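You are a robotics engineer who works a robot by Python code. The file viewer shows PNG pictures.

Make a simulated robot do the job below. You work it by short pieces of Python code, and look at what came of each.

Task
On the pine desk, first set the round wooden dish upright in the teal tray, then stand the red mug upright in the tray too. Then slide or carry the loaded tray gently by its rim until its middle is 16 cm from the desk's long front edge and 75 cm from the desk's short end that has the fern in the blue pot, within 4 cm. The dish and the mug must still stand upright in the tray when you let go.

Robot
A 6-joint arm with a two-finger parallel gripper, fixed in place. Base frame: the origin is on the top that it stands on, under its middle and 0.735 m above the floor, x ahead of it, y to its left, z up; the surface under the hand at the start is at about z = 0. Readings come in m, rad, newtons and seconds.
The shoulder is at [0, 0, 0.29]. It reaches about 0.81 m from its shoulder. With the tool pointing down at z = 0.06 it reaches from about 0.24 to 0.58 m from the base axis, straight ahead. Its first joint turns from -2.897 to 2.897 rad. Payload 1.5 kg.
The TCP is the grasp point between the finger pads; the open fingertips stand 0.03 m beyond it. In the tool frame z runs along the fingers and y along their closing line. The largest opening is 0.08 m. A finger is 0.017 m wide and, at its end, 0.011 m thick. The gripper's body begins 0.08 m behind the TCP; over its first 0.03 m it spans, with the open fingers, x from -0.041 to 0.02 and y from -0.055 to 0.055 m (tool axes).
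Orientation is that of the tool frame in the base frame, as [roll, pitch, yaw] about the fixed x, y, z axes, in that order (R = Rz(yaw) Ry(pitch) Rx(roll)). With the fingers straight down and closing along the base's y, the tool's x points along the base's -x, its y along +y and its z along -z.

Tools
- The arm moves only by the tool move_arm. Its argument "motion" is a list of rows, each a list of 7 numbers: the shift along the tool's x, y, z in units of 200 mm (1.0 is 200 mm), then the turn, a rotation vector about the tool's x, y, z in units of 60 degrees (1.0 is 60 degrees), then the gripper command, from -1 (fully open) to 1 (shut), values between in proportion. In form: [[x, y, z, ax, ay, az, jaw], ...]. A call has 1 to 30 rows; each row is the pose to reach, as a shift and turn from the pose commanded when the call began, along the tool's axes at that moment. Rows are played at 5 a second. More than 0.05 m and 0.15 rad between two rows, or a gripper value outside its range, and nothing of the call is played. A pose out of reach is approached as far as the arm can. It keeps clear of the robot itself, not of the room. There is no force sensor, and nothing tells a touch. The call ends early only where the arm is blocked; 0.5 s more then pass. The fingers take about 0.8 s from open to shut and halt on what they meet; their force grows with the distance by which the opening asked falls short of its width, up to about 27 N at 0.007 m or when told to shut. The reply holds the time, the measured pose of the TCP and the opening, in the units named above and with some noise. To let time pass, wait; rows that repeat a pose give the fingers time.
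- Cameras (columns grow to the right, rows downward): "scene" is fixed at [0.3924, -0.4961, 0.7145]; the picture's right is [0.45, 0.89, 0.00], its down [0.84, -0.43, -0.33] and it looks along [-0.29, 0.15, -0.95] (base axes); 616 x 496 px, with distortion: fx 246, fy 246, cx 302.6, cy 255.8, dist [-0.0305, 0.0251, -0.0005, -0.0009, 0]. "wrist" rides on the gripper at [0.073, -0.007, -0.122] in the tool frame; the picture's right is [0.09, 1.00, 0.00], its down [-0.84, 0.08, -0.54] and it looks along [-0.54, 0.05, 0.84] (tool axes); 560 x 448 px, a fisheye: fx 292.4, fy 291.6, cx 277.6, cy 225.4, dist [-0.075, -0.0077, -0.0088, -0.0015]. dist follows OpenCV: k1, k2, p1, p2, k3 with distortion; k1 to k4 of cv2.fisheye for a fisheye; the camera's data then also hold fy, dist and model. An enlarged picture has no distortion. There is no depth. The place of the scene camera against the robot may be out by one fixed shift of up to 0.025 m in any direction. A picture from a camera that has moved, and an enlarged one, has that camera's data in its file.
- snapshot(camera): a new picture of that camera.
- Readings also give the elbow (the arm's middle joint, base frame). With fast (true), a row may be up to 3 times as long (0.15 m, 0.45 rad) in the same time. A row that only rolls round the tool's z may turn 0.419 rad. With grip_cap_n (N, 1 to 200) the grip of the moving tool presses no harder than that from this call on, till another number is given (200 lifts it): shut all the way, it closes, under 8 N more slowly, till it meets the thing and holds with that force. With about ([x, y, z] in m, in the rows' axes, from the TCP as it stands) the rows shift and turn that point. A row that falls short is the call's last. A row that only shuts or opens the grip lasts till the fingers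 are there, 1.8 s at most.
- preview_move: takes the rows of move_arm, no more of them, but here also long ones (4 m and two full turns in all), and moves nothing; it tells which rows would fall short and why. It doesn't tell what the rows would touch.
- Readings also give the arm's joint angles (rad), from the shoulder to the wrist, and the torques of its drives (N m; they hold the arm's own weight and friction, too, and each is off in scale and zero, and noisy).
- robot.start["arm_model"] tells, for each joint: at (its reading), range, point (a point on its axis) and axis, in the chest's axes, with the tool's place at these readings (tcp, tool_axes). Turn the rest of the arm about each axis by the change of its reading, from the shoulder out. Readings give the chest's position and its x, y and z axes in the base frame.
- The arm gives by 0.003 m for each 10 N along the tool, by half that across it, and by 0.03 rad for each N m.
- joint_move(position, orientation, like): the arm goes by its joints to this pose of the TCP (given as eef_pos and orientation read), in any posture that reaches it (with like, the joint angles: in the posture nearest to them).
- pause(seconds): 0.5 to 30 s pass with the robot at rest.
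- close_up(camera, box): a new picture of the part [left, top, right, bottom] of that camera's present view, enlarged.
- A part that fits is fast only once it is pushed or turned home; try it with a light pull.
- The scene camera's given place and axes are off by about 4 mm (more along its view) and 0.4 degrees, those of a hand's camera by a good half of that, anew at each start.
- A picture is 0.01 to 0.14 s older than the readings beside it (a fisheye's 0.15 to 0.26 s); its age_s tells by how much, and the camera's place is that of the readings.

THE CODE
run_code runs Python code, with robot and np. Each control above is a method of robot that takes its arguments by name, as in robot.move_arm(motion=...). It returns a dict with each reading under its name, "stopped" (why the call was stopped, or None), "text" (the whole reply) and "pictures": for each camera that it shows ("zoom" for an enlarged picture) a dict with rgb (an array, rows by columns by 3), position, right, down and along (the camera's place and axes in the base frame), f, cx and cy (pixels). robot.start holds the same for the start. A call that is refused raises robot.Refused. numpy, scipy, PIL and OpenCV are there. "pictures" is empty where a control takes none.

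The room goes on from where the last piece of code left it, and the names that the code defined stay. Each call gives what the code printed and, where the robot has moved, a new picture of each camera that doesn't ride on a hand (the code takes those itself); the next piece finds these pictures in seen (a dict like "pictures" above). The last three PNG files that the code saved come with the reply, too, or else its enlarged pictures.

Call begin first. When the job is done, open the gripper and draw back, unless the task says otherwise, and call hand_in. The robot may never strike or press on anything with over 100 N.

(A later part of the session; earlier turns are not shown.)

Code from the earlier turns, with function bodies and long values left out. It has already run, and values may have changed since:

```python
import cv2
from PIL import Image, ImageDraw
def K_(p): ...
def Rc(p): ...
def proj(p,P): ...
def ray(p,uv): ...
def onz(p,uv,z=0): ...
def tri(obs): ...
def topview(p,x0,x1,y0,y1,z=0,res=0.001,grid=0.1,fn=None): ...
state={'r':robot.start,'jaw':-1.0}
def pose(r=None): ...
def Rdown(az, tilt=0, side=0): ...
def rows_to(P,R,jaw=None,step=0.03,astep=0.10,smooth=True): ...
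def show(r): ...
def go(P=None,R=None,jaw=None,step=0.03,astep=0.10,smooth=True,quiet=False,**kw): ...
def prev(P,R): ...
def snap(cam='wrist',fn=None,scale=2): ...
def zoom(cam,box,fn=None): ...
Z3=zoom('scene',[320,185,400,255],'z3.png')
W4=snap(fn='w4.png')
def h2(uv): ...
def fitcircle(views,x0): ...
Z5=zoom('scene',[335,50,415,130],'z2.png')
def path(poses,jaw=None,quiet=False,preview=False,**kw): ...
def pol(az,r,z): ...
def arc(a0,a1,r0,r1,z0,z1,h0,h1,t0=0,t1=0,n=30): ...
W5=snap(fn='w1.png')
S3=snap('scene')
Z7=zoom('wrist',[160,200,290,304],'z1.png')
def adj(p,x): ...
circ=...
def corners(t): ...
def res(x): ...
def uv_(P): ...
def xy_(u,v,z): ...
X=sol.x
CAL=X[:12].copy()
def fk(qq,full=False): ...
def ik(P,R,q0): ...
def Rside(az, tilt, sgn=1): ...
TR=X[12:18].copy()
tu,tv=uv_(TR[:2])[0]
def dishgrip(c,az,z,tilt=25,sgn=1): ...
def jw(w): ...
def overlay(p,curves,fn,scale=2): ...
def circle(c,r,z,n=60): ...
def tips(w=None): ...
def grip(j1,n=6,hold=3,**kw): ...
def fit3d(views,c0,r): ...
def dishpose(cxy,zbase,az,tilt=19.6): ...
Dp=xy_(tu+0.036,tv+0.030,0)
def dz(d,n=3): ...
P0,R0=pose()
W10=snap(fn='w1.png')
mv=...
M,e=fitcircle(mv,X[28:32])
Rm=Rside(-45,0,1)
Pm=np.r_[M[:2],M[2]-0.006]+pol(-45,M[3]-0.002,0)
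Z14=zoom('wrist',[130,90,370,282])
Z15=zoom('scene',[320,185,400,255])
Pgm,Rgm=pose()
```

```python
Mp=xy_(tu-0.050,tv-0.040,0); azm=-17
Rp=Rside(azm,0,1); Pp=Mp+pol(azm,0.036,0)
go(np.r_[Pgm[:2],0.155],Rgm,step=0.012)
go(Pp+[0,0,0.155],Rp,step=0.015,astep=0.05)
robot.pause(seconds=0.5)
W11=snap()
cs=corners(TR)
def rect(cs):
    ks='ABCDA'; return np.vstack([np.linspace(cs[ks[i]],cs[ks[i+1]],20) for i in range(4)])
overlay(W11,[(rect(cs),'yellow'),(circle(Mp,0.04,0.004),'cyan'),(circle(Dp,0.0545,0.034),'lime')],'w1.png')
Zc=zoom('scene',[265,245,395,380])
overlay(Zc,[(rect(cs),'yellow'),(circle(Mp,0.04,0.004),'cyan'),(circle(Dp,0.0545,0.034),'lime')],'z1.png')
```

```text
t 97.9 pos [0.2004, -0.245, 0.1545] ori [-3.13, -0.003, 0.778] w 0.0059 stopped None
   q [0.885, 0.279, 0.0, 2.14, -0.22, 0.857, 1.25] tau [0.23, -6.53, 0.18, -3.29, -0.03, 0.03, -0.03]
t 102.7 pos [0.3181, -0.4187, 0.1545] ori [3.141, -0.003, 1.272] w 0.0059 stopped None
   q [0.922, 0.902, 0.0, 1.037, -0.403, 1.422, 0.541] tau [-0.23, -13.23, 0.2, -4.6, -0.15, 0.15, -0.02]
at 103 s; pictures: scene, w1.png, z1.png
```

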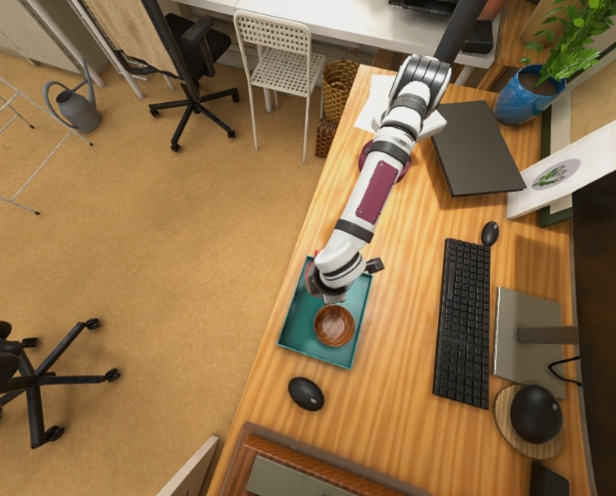

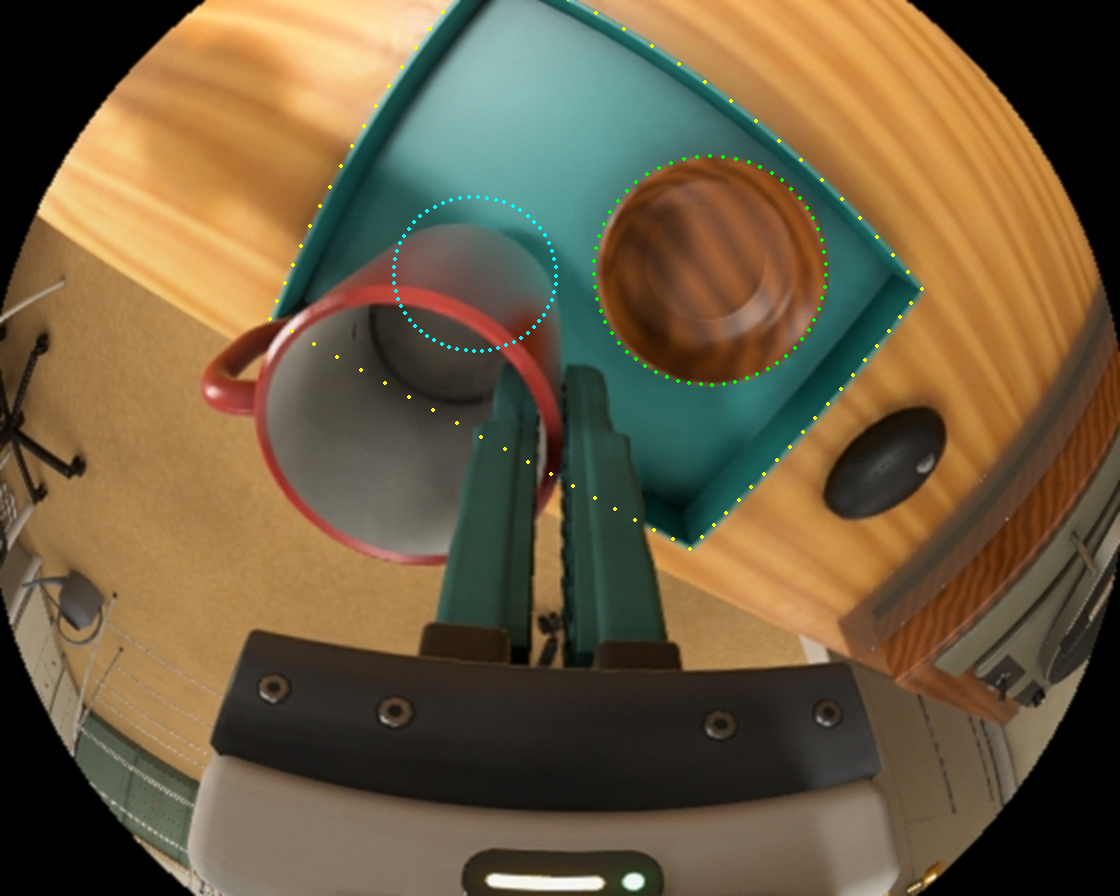

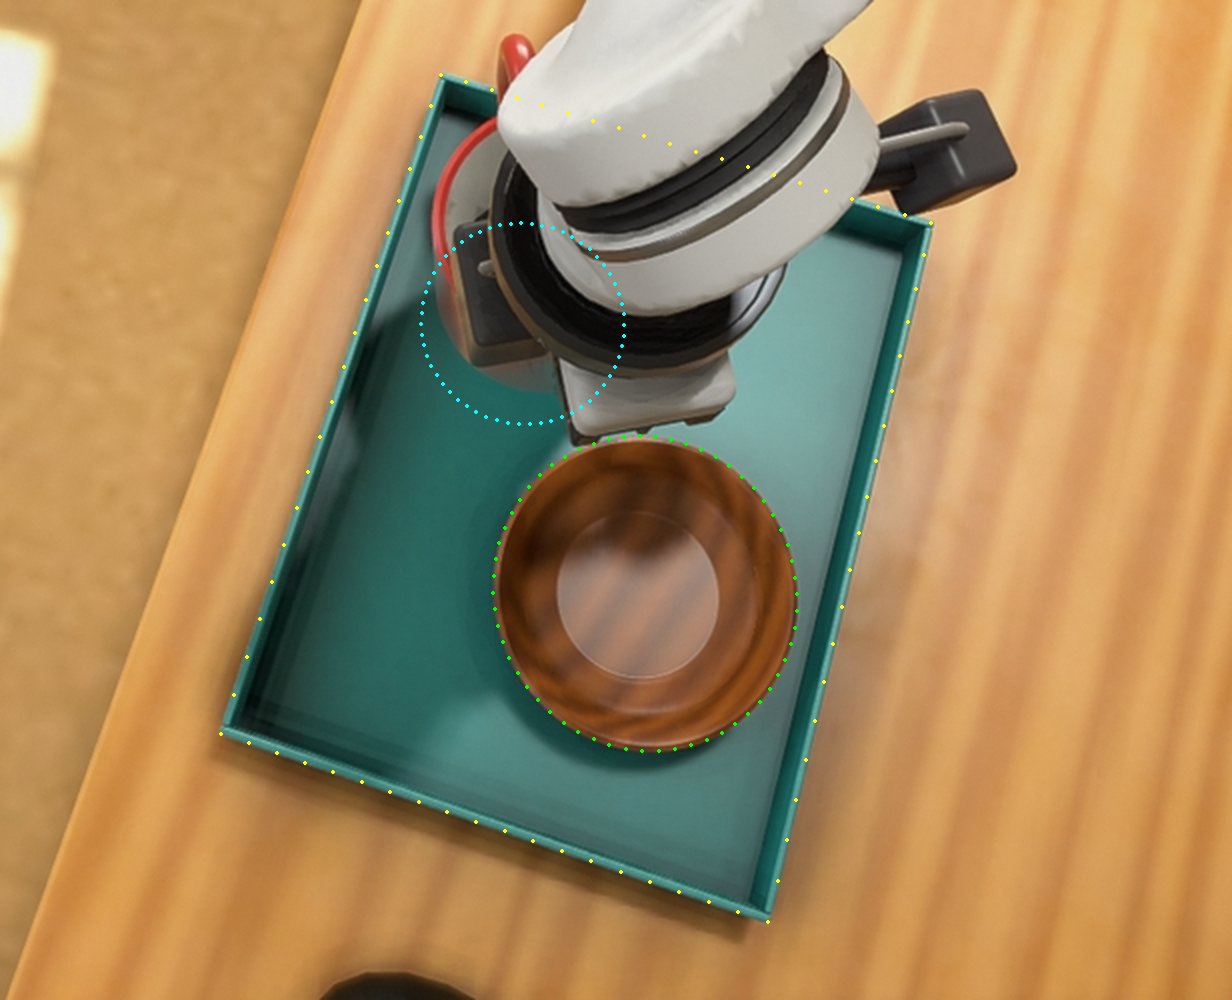

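```python
go(Pp+[0,0,0.094],Rp,step=0.008)
for i in range(5):
    dz(-0.0015)
Zb=zoom('wrist',[110,90,370,298],'z2.png')
```

```text
t 105.8 pos [0.3179, -0.4203, 0.0947] ori [3.141, 0.006, 1.28] w 0.0059 stopped None
   q [0.922, 0.99, 0.0, 1.089, -0.351, 1.248, 0.597] tau [0.42, -12.47, 0.16, -4.32, -0.15, 0.15, -0.07]
[0.3182, -0.4206, 0.0919] [-3.14, 0.004, 1.28] 0.0059 [0.18, -12.97, 0.18, -4.14, -0.06, -0.03, -0.02] None
[0.3184, -0.4215, 0.0919] [-3.14, 0.004, 1.28] 0.0059 [0.15, -12.74, 0.18, -4.36, -0.17, 0.14, -0.08] None
[0.3176, -0.4199, 0.0905] [-3.14, 0.004, 1.28] 0.0059 [0.17, -12.79, 0.23, -4.27, -0.11, 0.03, -0.04] None
[0.3175, -0.4204, 0.0879] [-3.14, 0.004, 1.28] 0.0059 [0.09, -12.89, 0.2, -4.01, -0.09, -0.02, -0.02] None
[0.3176, -0.4208, 0.0867] [-3.138, 0.003, 1.278] 0.0059 [-0.16, -12.23, 0.17, -3.94, -0.14, 0.04, -0.07] None
at 110 s; pictures: scene, z2.png
```

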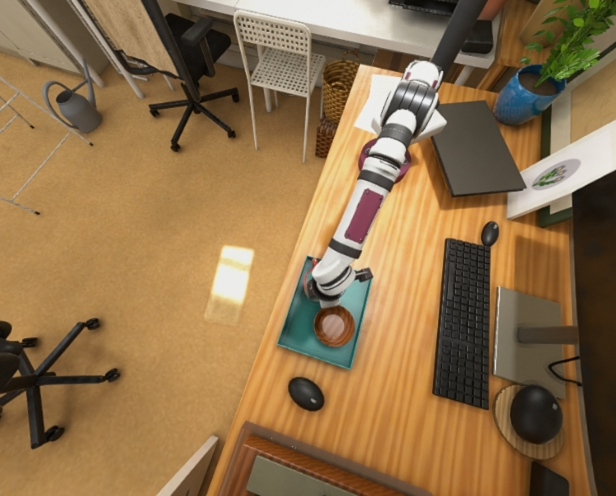

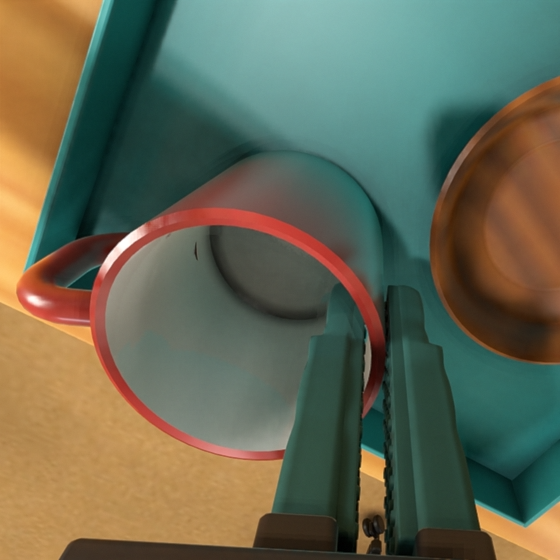

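```python
dz(-0.001)
```

```text
[0.3162, -0.4219, 0.0878] [-3.136, 0.003, 1.278] 0.0059 [0.14, -10.27, 0.12, -2.57, -0.16, 0.04, -0.08] None
at 111 s; pictures: scene
```

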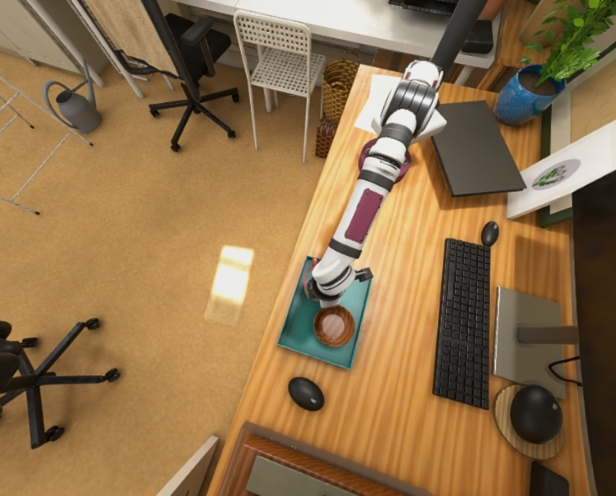

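```python
grip(jw(0.020),n=5,hold=3)
P0,R0=pose()
go(P0+[0,0,0.075],R0,step=0.008)
Rt=Rside(-45,0,1)
un=tu-TR[3]/2+0.002
go(xy_(un,tv+0.003,0.165),Rt,step=0.015)
robot.pause(seconds=0.5)
W12=snap()
overlay(W12,[(rect(cs),'yellow'),(circle(Mp,0.04,0.092),'cyan'),(circle(Dp,0.0545,0.034),'lime')],'w1.png')
Zc=zoom('scene',[265,245,395,380])
overlay(Zc,[(rect(cs),'yellow'),(circle(Mp,0.04,0.092),'cyan'),(circle(Dp,0.0545,0.034),'lime')],'z1.png')
q=state['r']['joint angles']
for u in (un,0.35,0.30,0.28,0.545,0.393): print(u,*ik(xy_(u,-0.04,0.042),Rt,q))
```

```text
t 112.6 pos [0.3171, -0.4202, 0.0845] ori [-3.136, 0.003, 1.279] w 0.0203 stopped None
   q [0.923, 1.007, 0.0, 1.089, -0.346, 1.232, 0.602] tau [0.22, -11.52, 0.19, -3.58, -0.04, 0.02, -0.05]
t 115.8 pos [0.3162, -0.4207, 0.16] ori [-3.138, 0.003, 1.279] w 0.0203 stopped None
   q [0.923, 0.902, 0.0, 1.016, -0.424, 1.452, 0.524] tau [-0.17, -11.76, 0.2, -3.69, -0.11, 0.09, -0.05]
t 118.7 pos [0.2593, -0.3262, 0.1657] ori [3.138, 0.0, 0.788] w 0.0203 stopped None
   q [0.897, 0.515, 0.0, 1.703, -0.291, 1.077, 1.166] tau [-0.01, -7.96, 0.2, -3.32, -0.12, 0.05, -0.08]
0.41267776157372826 [ 0.8819  0.7814  0.      1.7639 -0.1786  0.6923  1.2958] 3.068081772902831e-09
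0.35 [ 0.899   0.66    0.      2.0487 -0.1276  0.5012  1.3299] 3.43925916145404e-10
0.3 [ 0.9178  0.5788  0.      2.2548 -0.0901  0.3562  1.3488] 1.108357547801081e-09
0.28 [ 0.9271  0.5501  0.      2.3334 -0.0754  0.2983  1.3543] 2.1733898789208186e-07
0.545 [ 0.8586  1.1717  0.      0.9143 -0.3435  1.2414  1.1541] 1.0301558946240861e-11
0.393 [ 0.8867  0.7407  0.      1.8573 -0.1619  0.6304  1.3079] 6.356005943785702e-10
at 119 s; pictures: scene, w1.png, z1.png
```

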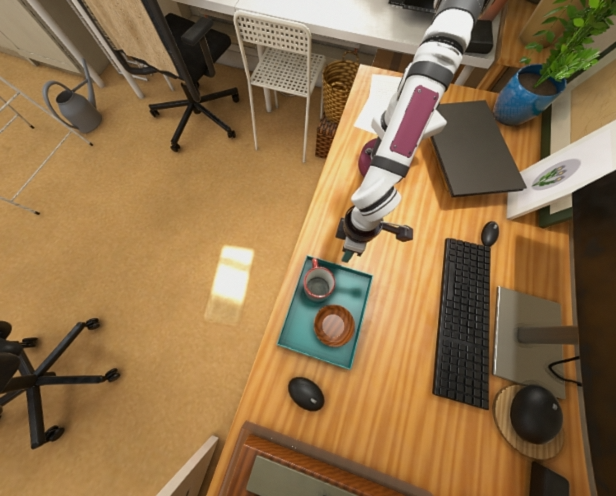

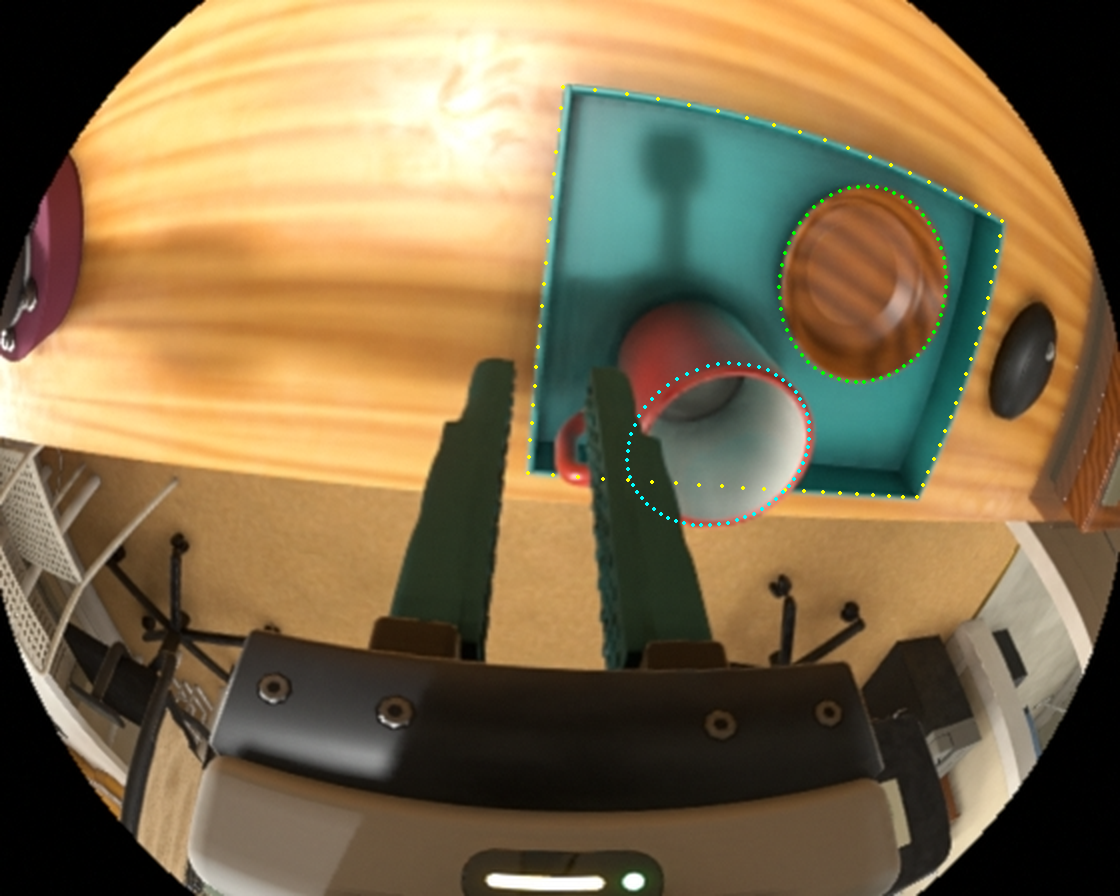

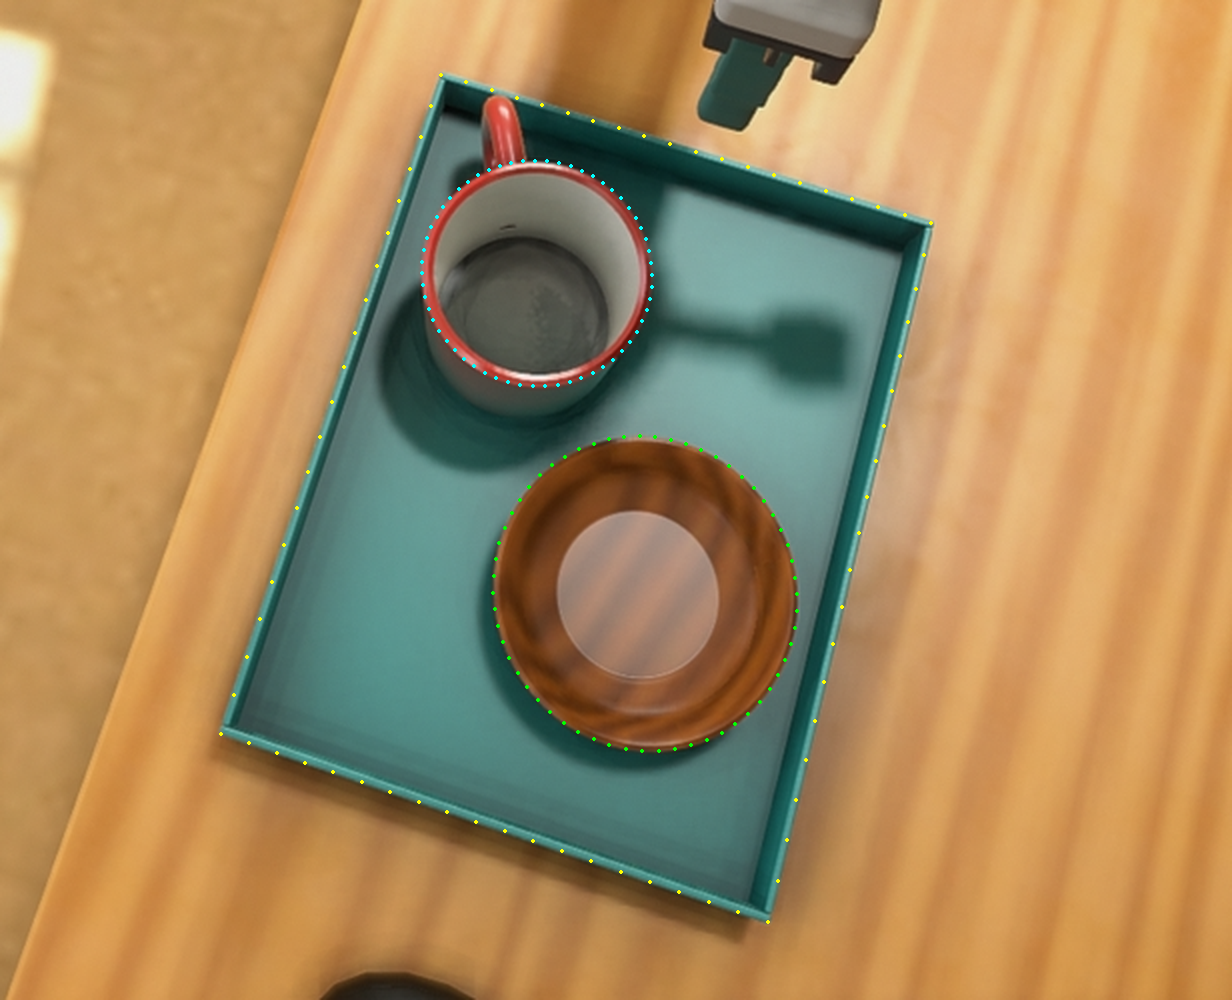

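```python
go(xy_(un,tv+0.003,0.075),Rt,step=0.012)
Za=zoom('wrist',[170,90,410,282],'z1.png')
go(xy_(un,tv+0.003,0.043),Rt,step=0.006)
robot.pause(seconds=0.5)
Zb=zoom('wrist',[170,90,410,282],'z2.png')
Zc=zoom('scene',[265,225,395,360],'z3.png')
```

```text
t 121.7 pos [0.2584, -0.3233, 0.0758] ori [-3.141, 0.001, 0.782] w 0.0203 stopped None
   q [0.897, 0.7, 0.0, 1.768, -0.204, 0.785, 1.257] tau [0.23, -9.06, 0.17, -2.48, 0.03, -0.06, -0.01]
t 123.8 pos [0.2585, -0.3246, 0.0422] ori [-3.141, 0.001, 0.782] w 0.0203 stopped None
   q [0.901, 0.784, 0.0, 1.761, -0.178, 0.695, 1.279] tau [-0.02, -9.34, 0.09, -2.18, -0.06, -0.07, -0.02]
at 124 s; pictures: scene, z1.png, z2.png, z3.png
```

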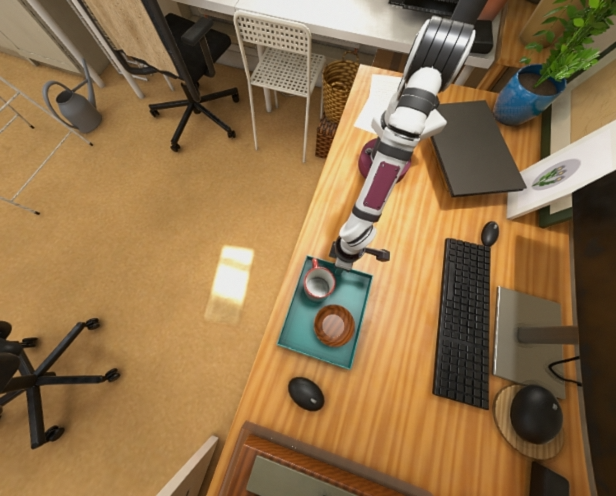

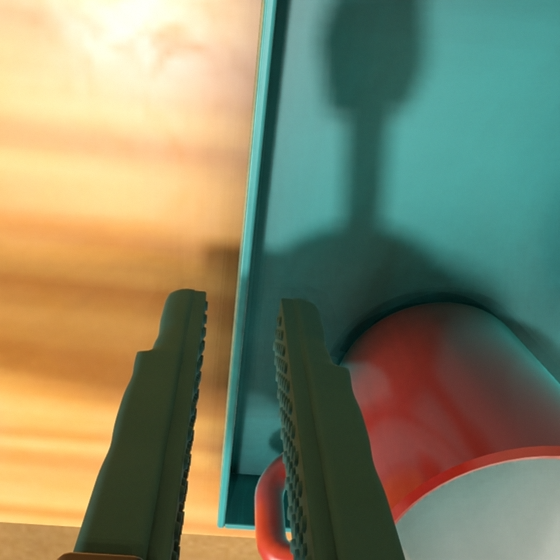

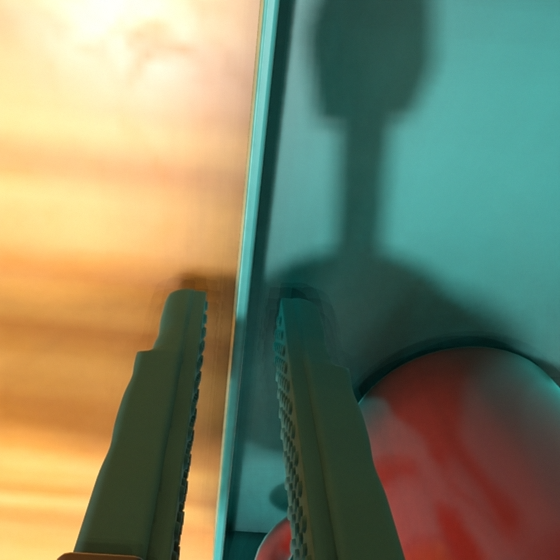

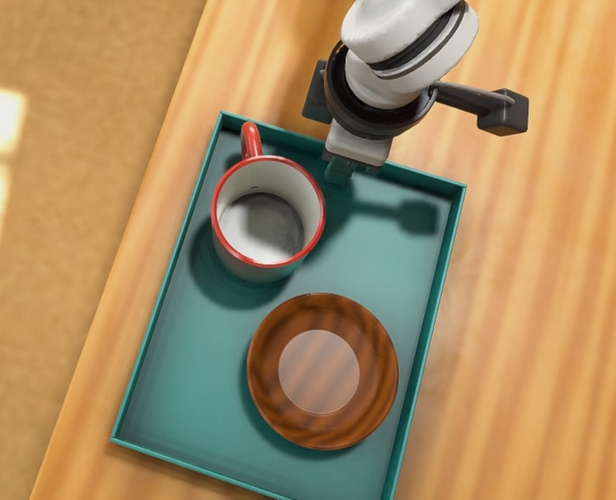

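```python
grip(1.0,n=6)
P0,R0=pose()
UT,VT=-0.484+0.75,-0.194+0.16
go(P0+xy_(-0.122,VT-tv,0.001),R0,step=0.004)
robot.pause(seconds=0.5)
W13=snap(fn='w1.png')
Zc=zoom('scene',[275,195,415,340],'z3.png')
```

```text
t 126.7 pos [0.2588, -0.3265, 0.0415] ori [-3.141, 0.001, 0.784] w 0.0024 stopped None
   q [0.899, 0.784, 0.0, 1.758, -0.18, 0.696, 1.279] tau [0.09, -9.29, 0.18, -2.38, -0.32, -0.01, 0.07]
t 133.8 pos [0.1837, -0.2273, 0.043] ori [-3.139, 0.0, 0.783] w 0.0024 stopped None
   q [0.892, 0.56, 0.0, 2.297, -0.086, 0.333, 1.382] tau [0.5, -8.18, 0.15, -1.62, -0.28, -0.19, 0.09]
at 134 s; pictures: scene, w1.png, z3.png
```

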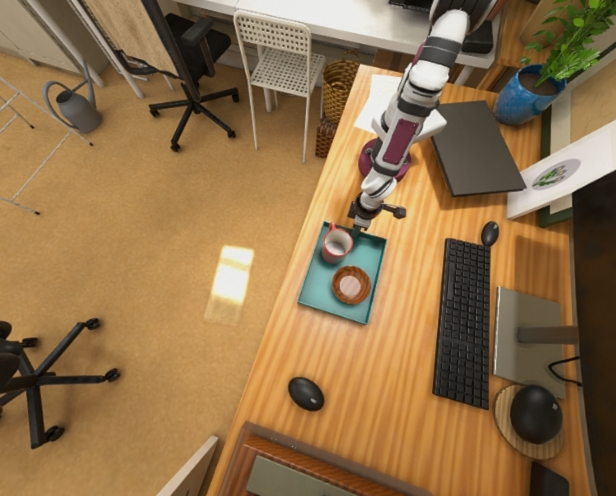

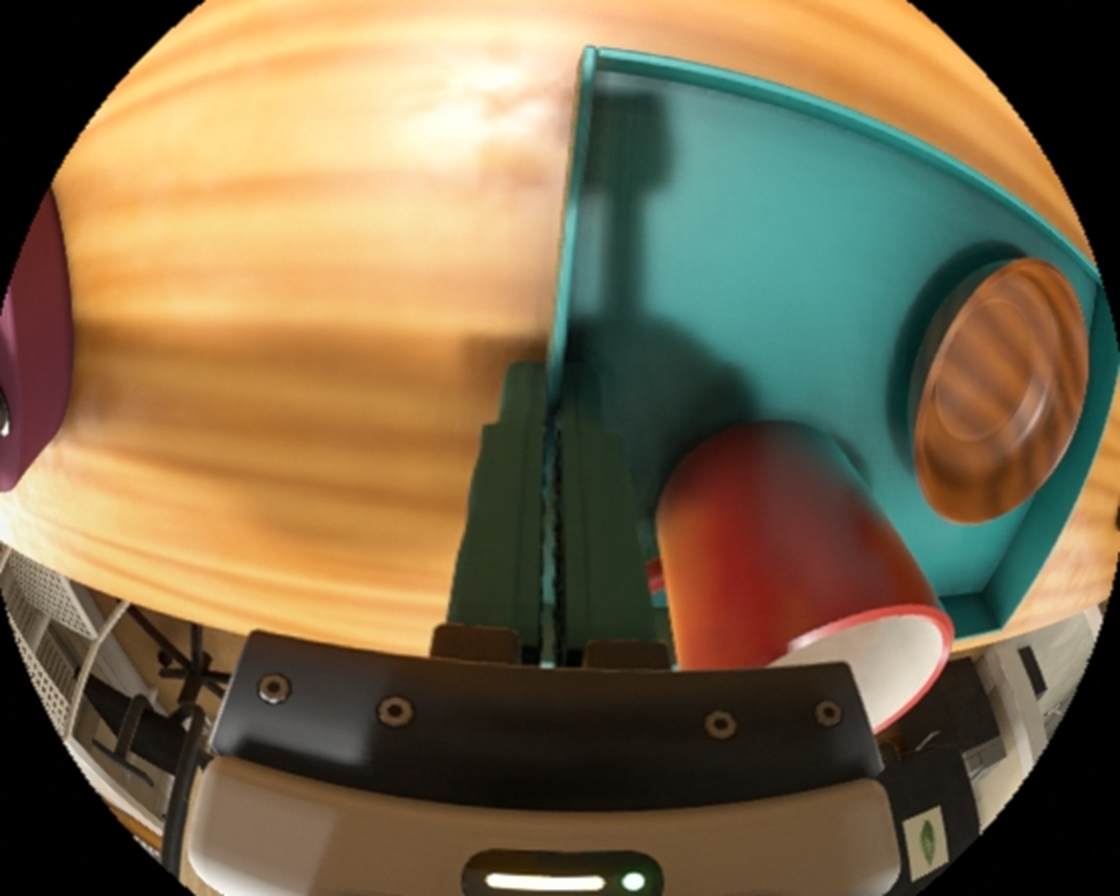

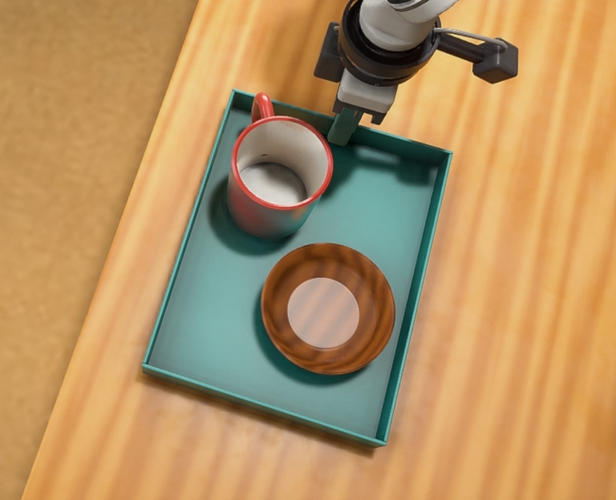

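```python
grip(jw(0.020),n=5,hold=3)
P0,R0=pose()
go(P0+[0,0,0.125],R0,step=0.012)
Cs=onz(adj(Zc,CAL),[(232,89),(453,153),(386,446),(141,368)],TR[5]); Cu=uv_(Cs); print(Cu,Cu.mean(0))
far=(Cu[2]+Cu[3])/2; 
yaw=np.degrees(np.arctan2(*(((Cu[2]+Cu[3])-(Cu[0]+Cu[1]))[::-1]))); print(far,yaw)
Rt2=Rside(-45+yaw,0,1)
Pf=xy_(far[0]-0.002,far[1]-0.012,0)
go(Pf+[0,0,0.168],Rt2,step=0.02)
go(Pf+[0,0,0.078],Rt2,step=0.012)
robot.pause(seconds=0.5)
Za=zoom('wrist',[150,90,390,282],'z1.png')
Zc=zoom('scene',[275,195,415,340],'z3.png')
```

```text
t 136.8 pos [0.1837, -0.2274, 0.0427] ori [-3.139, 0.0, 0.783] w 0.0201 stopped None
   q [0.892, 0.56, 0.0, 2.295, -0.087, 0.333, 1.384] tau [0.2, -6.61, 0.12, -1.3, -0.04, -0.04, -0.04]
t 140.5 pos [0.1836, -0.2284, 0.1688] ori [-3.139, 0.0, 0.783] w 0.0201 stopped None
   q [0.892, 0.178, 0.0, 2.224, -0.229, 0.866, 1.239] tau [-0.11, -5.65, 0.26, -2.57, 0.01, -0.08, -0.01]
[[ 0.289  -0.1339]
 [ 0.2896  0.0657]
 [ 0.547   0.0654]
 [ 0.5483 -0.1333]] [ 0.4185 -0.034 ]
[ 0.5476 -0.034 ] 0.02264396472190821
t 144.7 pos [0.3518, -0.4165, 0.1677] ori [-3.137, 0.0, 0.783] w 0.0201 stopped None
   q [0.867, 1.0, 0.0, 0.801, -0.478, 1.606, 1.012] tau [0.15, -12.21, 0.19, -3.58, 0.04, -0.02, -0.01]
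t 147.4 pos [0.3548, -0.4206, 0.0791] ori [3.139, -0.003, 0.793] w 0.0201 stopped None
   q [0.869, 1.119, 0.0, 0.887, -0.374, 1.337, 1.103] tau [0.18, -12.04, 0.2, -3.61, -0.02, -0.1, -0.04]
at 148 s; pictures: scene, z1.png, z3.png
```

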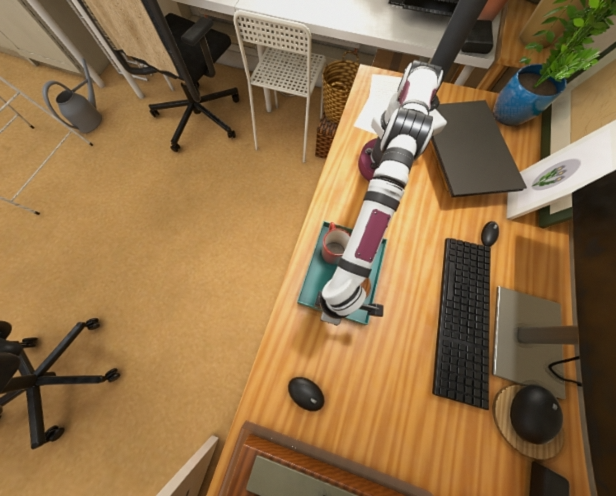

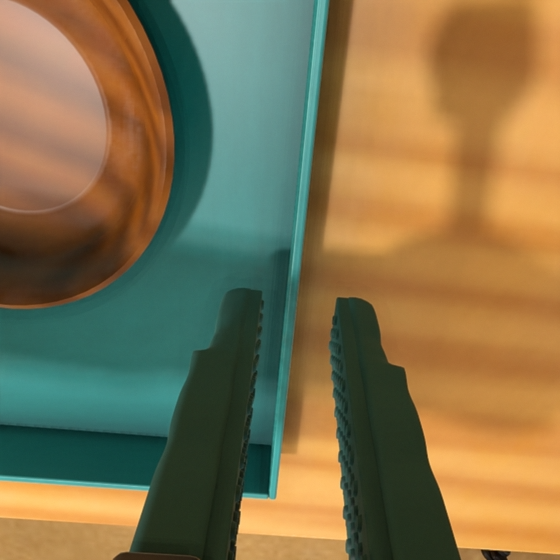

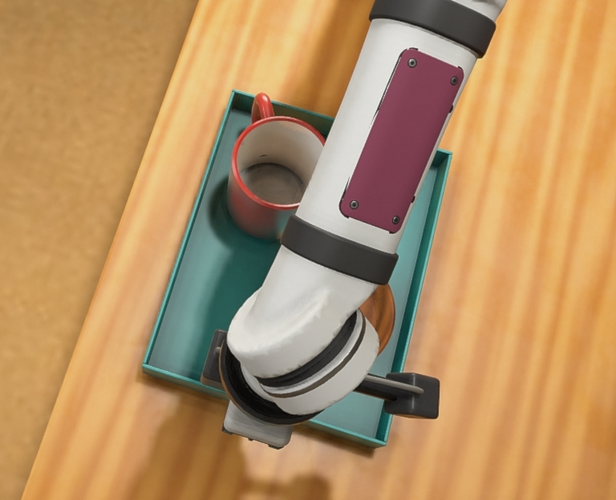

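```python
go(Pf+[0,0,0.043],Rt2,step=0.006)
Za=zoom('wrist',[150,90,390,282],'z1.png')
grip(1.0,n=6)
P0,R0=pose()
cen=Cu.mean(0); print('target',UT,VT,'shift',UT-cen[0],VT-cen[1])
go(P0+xy_(UT-cen[0],VT-cen[1],0.001),R0,step=0.004)
robot.pause(seconds=0.5)
W14=snap(fn='w1.png')
Zc=zoom('scene',[295,140,435,300],'z3.png')
```

```text
t 150.3 pos [0.3537, -0.4172, 0.0408] ori [3.137, -0.005, 0.783] w 0.0201 stopped None
   q [0.869, 1.173, 0.0, 0.915, -0.339, 1.236, 1.145] tau [0.6, -11.62, 0.14, -3.73, -0.04, -0.07, -0.06]
t 152.3 pos [0.3527, -0.4171, 0.042] ori [3.139, -0.005, 0.783] w 0.0027 stopped None
   q [0.869, 1.169, 0.0, 0.92, -0.339, 1.234, 1.145] tau [0.25, -11.65, 0.22, -3.13, -0.2, 0.17, 0.04]
target 0.266 -0.034 shift -0.1524821149066244 4.137987743016436e-05
t 158.8 pos [0.246, -0.3097, 0.0425] ori [3.139, 0.002, 0.786] w 0.0027 stopped None
   q [0.901, 0.738, 0.0, 1.861, -0.161, 0.625, 1.297] tau [0.18, -9.0, 0.17, -1.93, -0.04, 0.15, 0.02]
at 159 s; pictures: scene, z1.png, w1.png, z3.png
```

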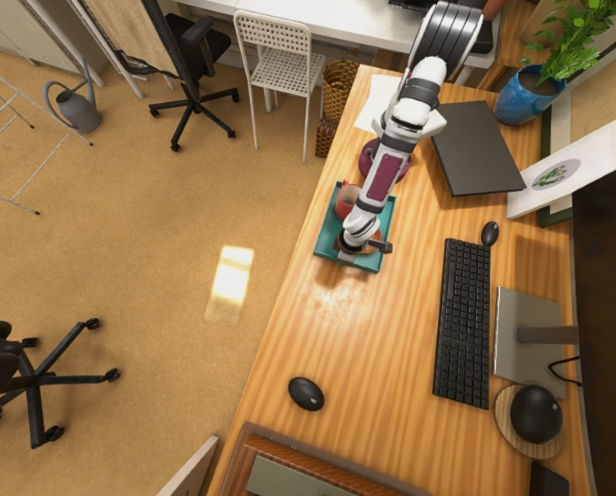

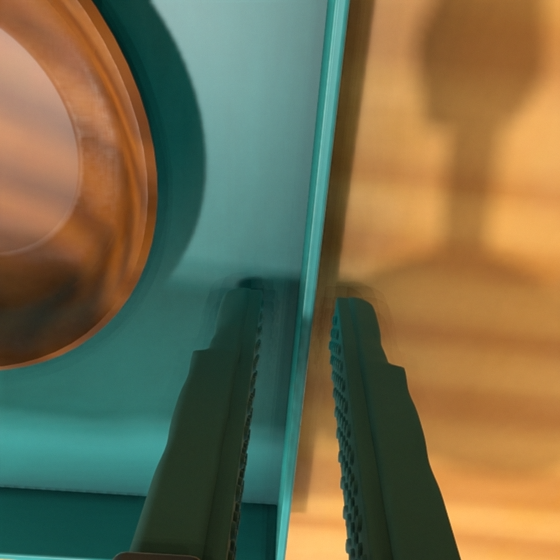

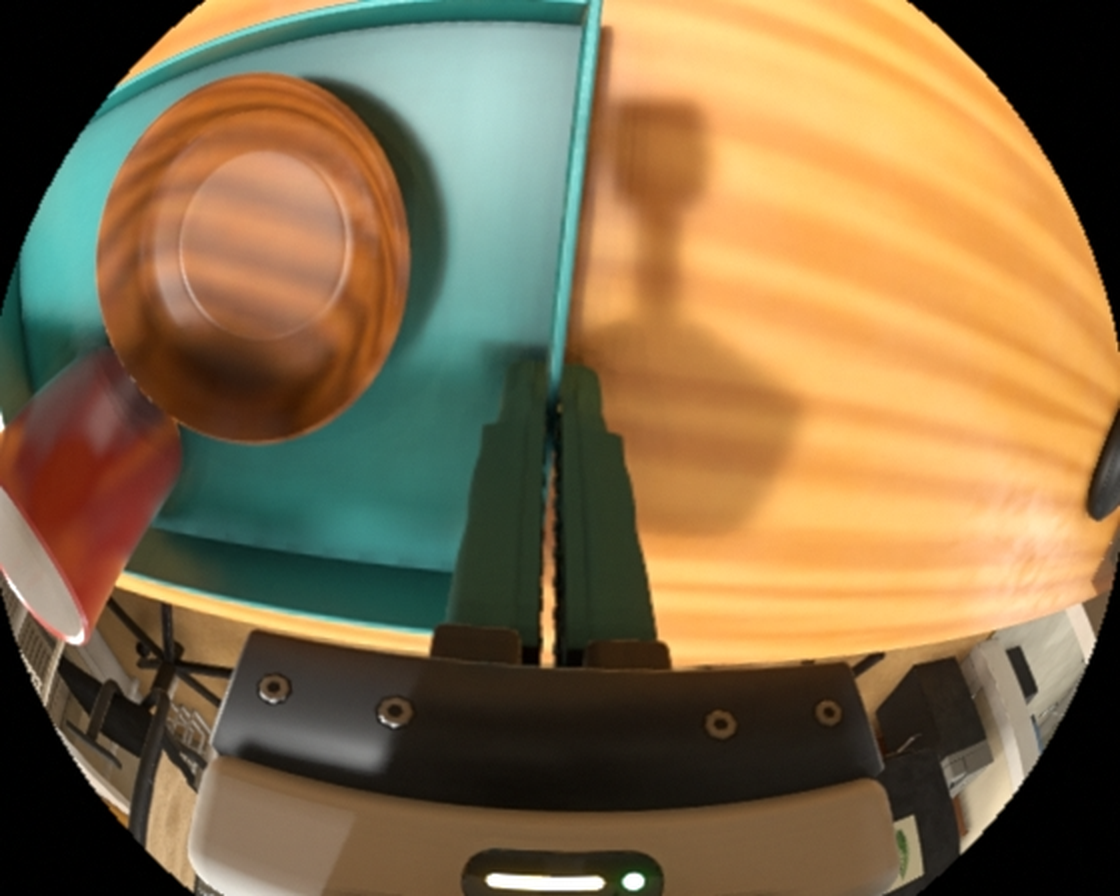

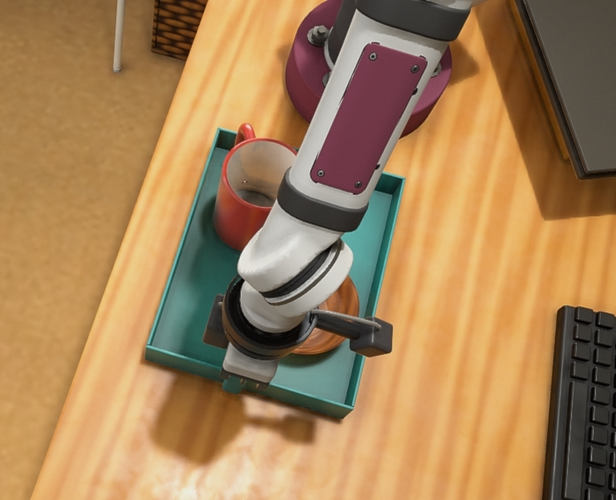

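```python
Cu=uv_(onz(adj(Zc,CAL),[(218,127),(406,176),(353,408),(145,346)],TR[5])); print(Cu,Cu.mean(0)-[-0.484,-0.194])
grip(jw(0.020),n=5,hold=3)
P0,R0=pose()
go(P0+[0,0,0.13],R0,step=0.012)
go(xy_(0.33,0.05,0.26),Rside(-45,0,1),step=0.02,jaw=-1.0)
robot.pause(seconds=0.5)
W15=snap(fn='w1.png')
go(xy_(0.35,0.10,0.32),Rdown(-25,0),step=0.02)
robot.pause(seconds=2)
Zf=zoom('scene',[295,140,435,300],'z3.png')
S5=snap('scene')
df=np.abs(cv2.GaussianBlur(S5['rgb'],(5,5),1).astype(int)-cv2.GaussianBlur(S3['rgb'],(5,5),1)).sum(2)
Image.fromarray(np.clip(df*2,0,255).astype(np.uint8)).resize((1232,992)).save('d.png')
```

```text
[[ 0.1346 -0.134 ]
 [ 0.1331  0.0644]
 [ 0.3913  0.0643]
 [ 0.3918 -0.1349]] [0.7467 0.1589]
t 161.0 pos [0.2459, -0.3094, 0.0444] ori [3.14, 0.004, 0.786] w 0.0201 stopped None
   q [0.899, 0.737, 0.0, 1.861, -0.164, 0.628, 1.299] tau [0.21, -8.89, 0.15, -2.23, -0.07, -0.02, -0.04]
t 164.7 pos [0.2464, -0.3104, 0.1738] ori [3.14, 0.004, 0.786] w 0.0201 stopped None
   q [0.901, 0.447, 0.0, 1.789, -0.286, 1.056, 1.173] tau [0.13, -7.95, 0.16, -3.4, -0.07, 0.06, -0.06]
t 167.2 pos [0.268, -0.1979, 0.2589] ori [3.139, 0.0, 0.784] w 0.0799 stopped None
   q [0.635, 0.129, 0.0, 1.908, -0.361, 1.297, 1.36] tau [0.67, -5.03, 0.24, -3.73, 0.06, 0.06, -0.08]
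t 173.8 pos [0.319, -0.1774, 0.3209] ori [3.14, -0.003, 2.705] w 0.0799 stopped None
   q [0.508, 0.188, 0.0, 1.609, -0.476, 1.607, -0.55] tau [0.41, -6.76, 0.17, -3.98, -0.14, 0.07, -0.08]
at 176 s; pictures: scene, w1.png, z3.png, d.png
```

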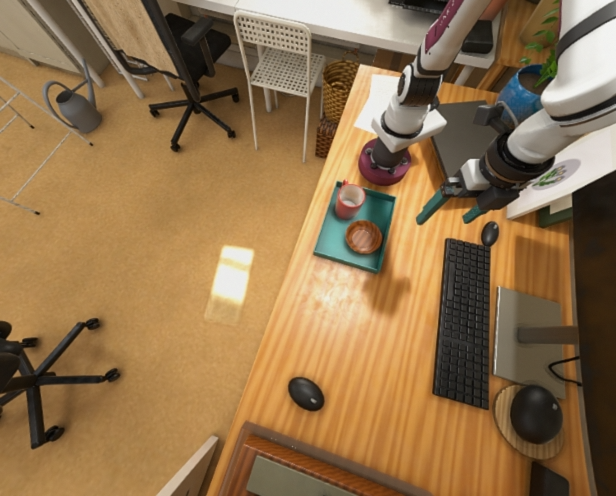

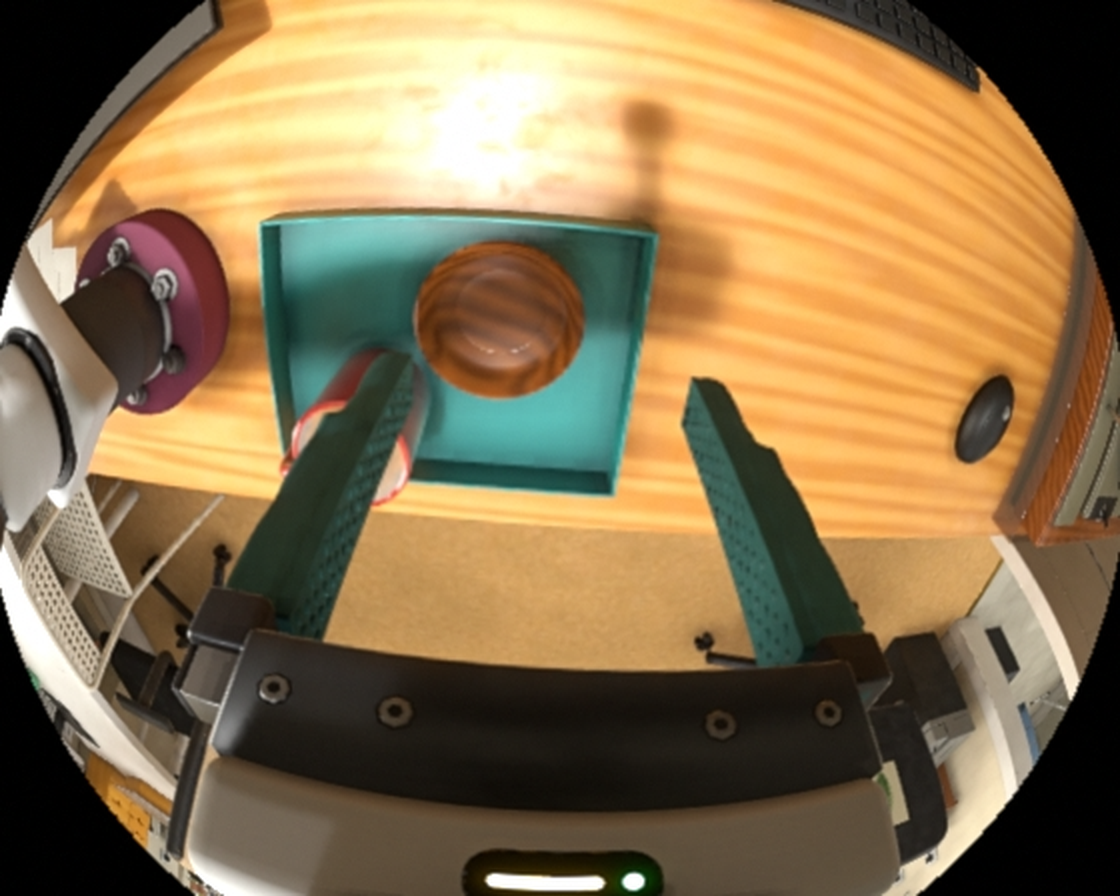

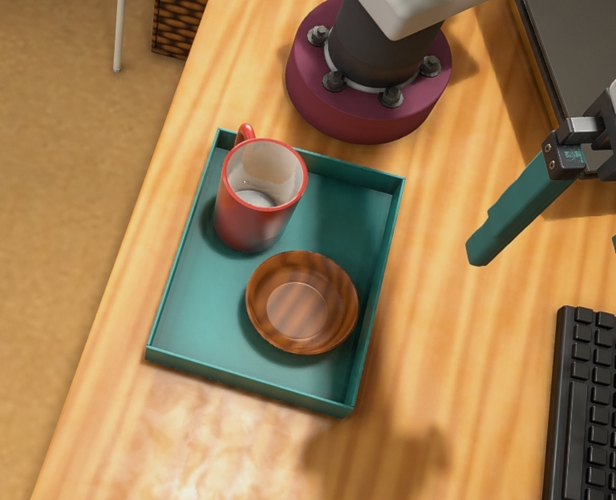

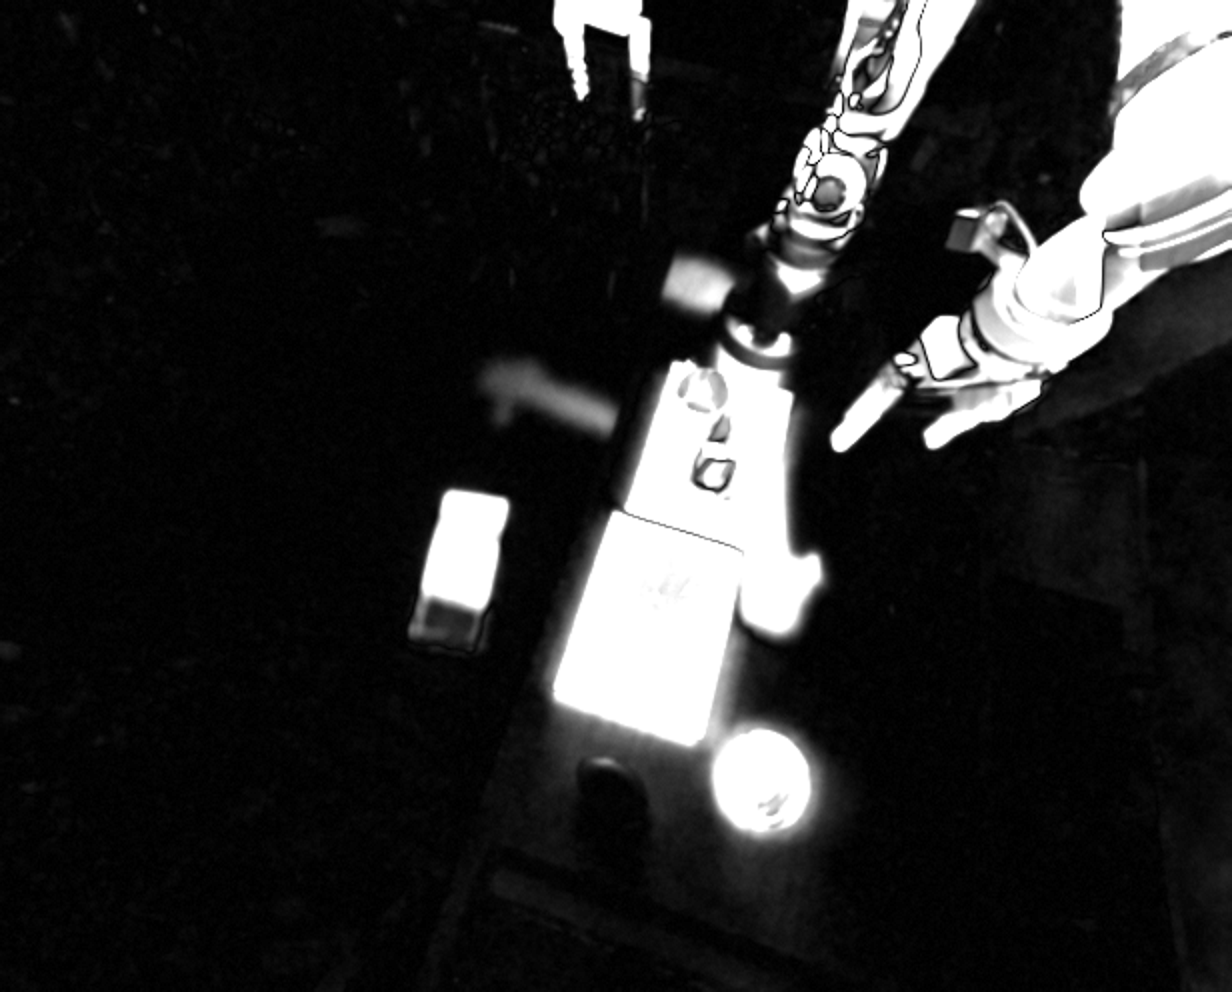

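```python
q=adj(Zf,CAL)
Cu=uv_(onz(q,[(218,127),(406,177),(353,408),(145,346)],TR[5])); 
fe=uv_(onz(q,[(186,60),(34,498)]))[:,1].mean(); ue=uv_(onz(adj(Z5,CAL),[(216,88),(480,143)]))[:,0].mean()
print('scene: from end %.3f from front %.3f'%(Cu.mean(0)[0]-ue,Cu.mean(0)[1]-fe))
q=adj(W15,CAL); Cw=uv_(onz(q,h2([(259,223),(614,495)]),TR[5])).mean(0)
fe=uv_(onz(q,h2([(450,514),(650,531)])))[:,1].mean(); ue=uv_(onz(adj(Z7,CAL),[(353,338),(110,347)]))[:,0].mean()
print('wrist: from end %.3f from front %.3f'%(Cw[0]-ue,Cw[1]-fe))
```

```text
scene: from end 0.746 from front 0.158
wrist: from end 0.752 from front 0.158
at 176 s; pictures: none, as the robot has not moved
```

Request:
hand_in()

```text
Handed in.
```

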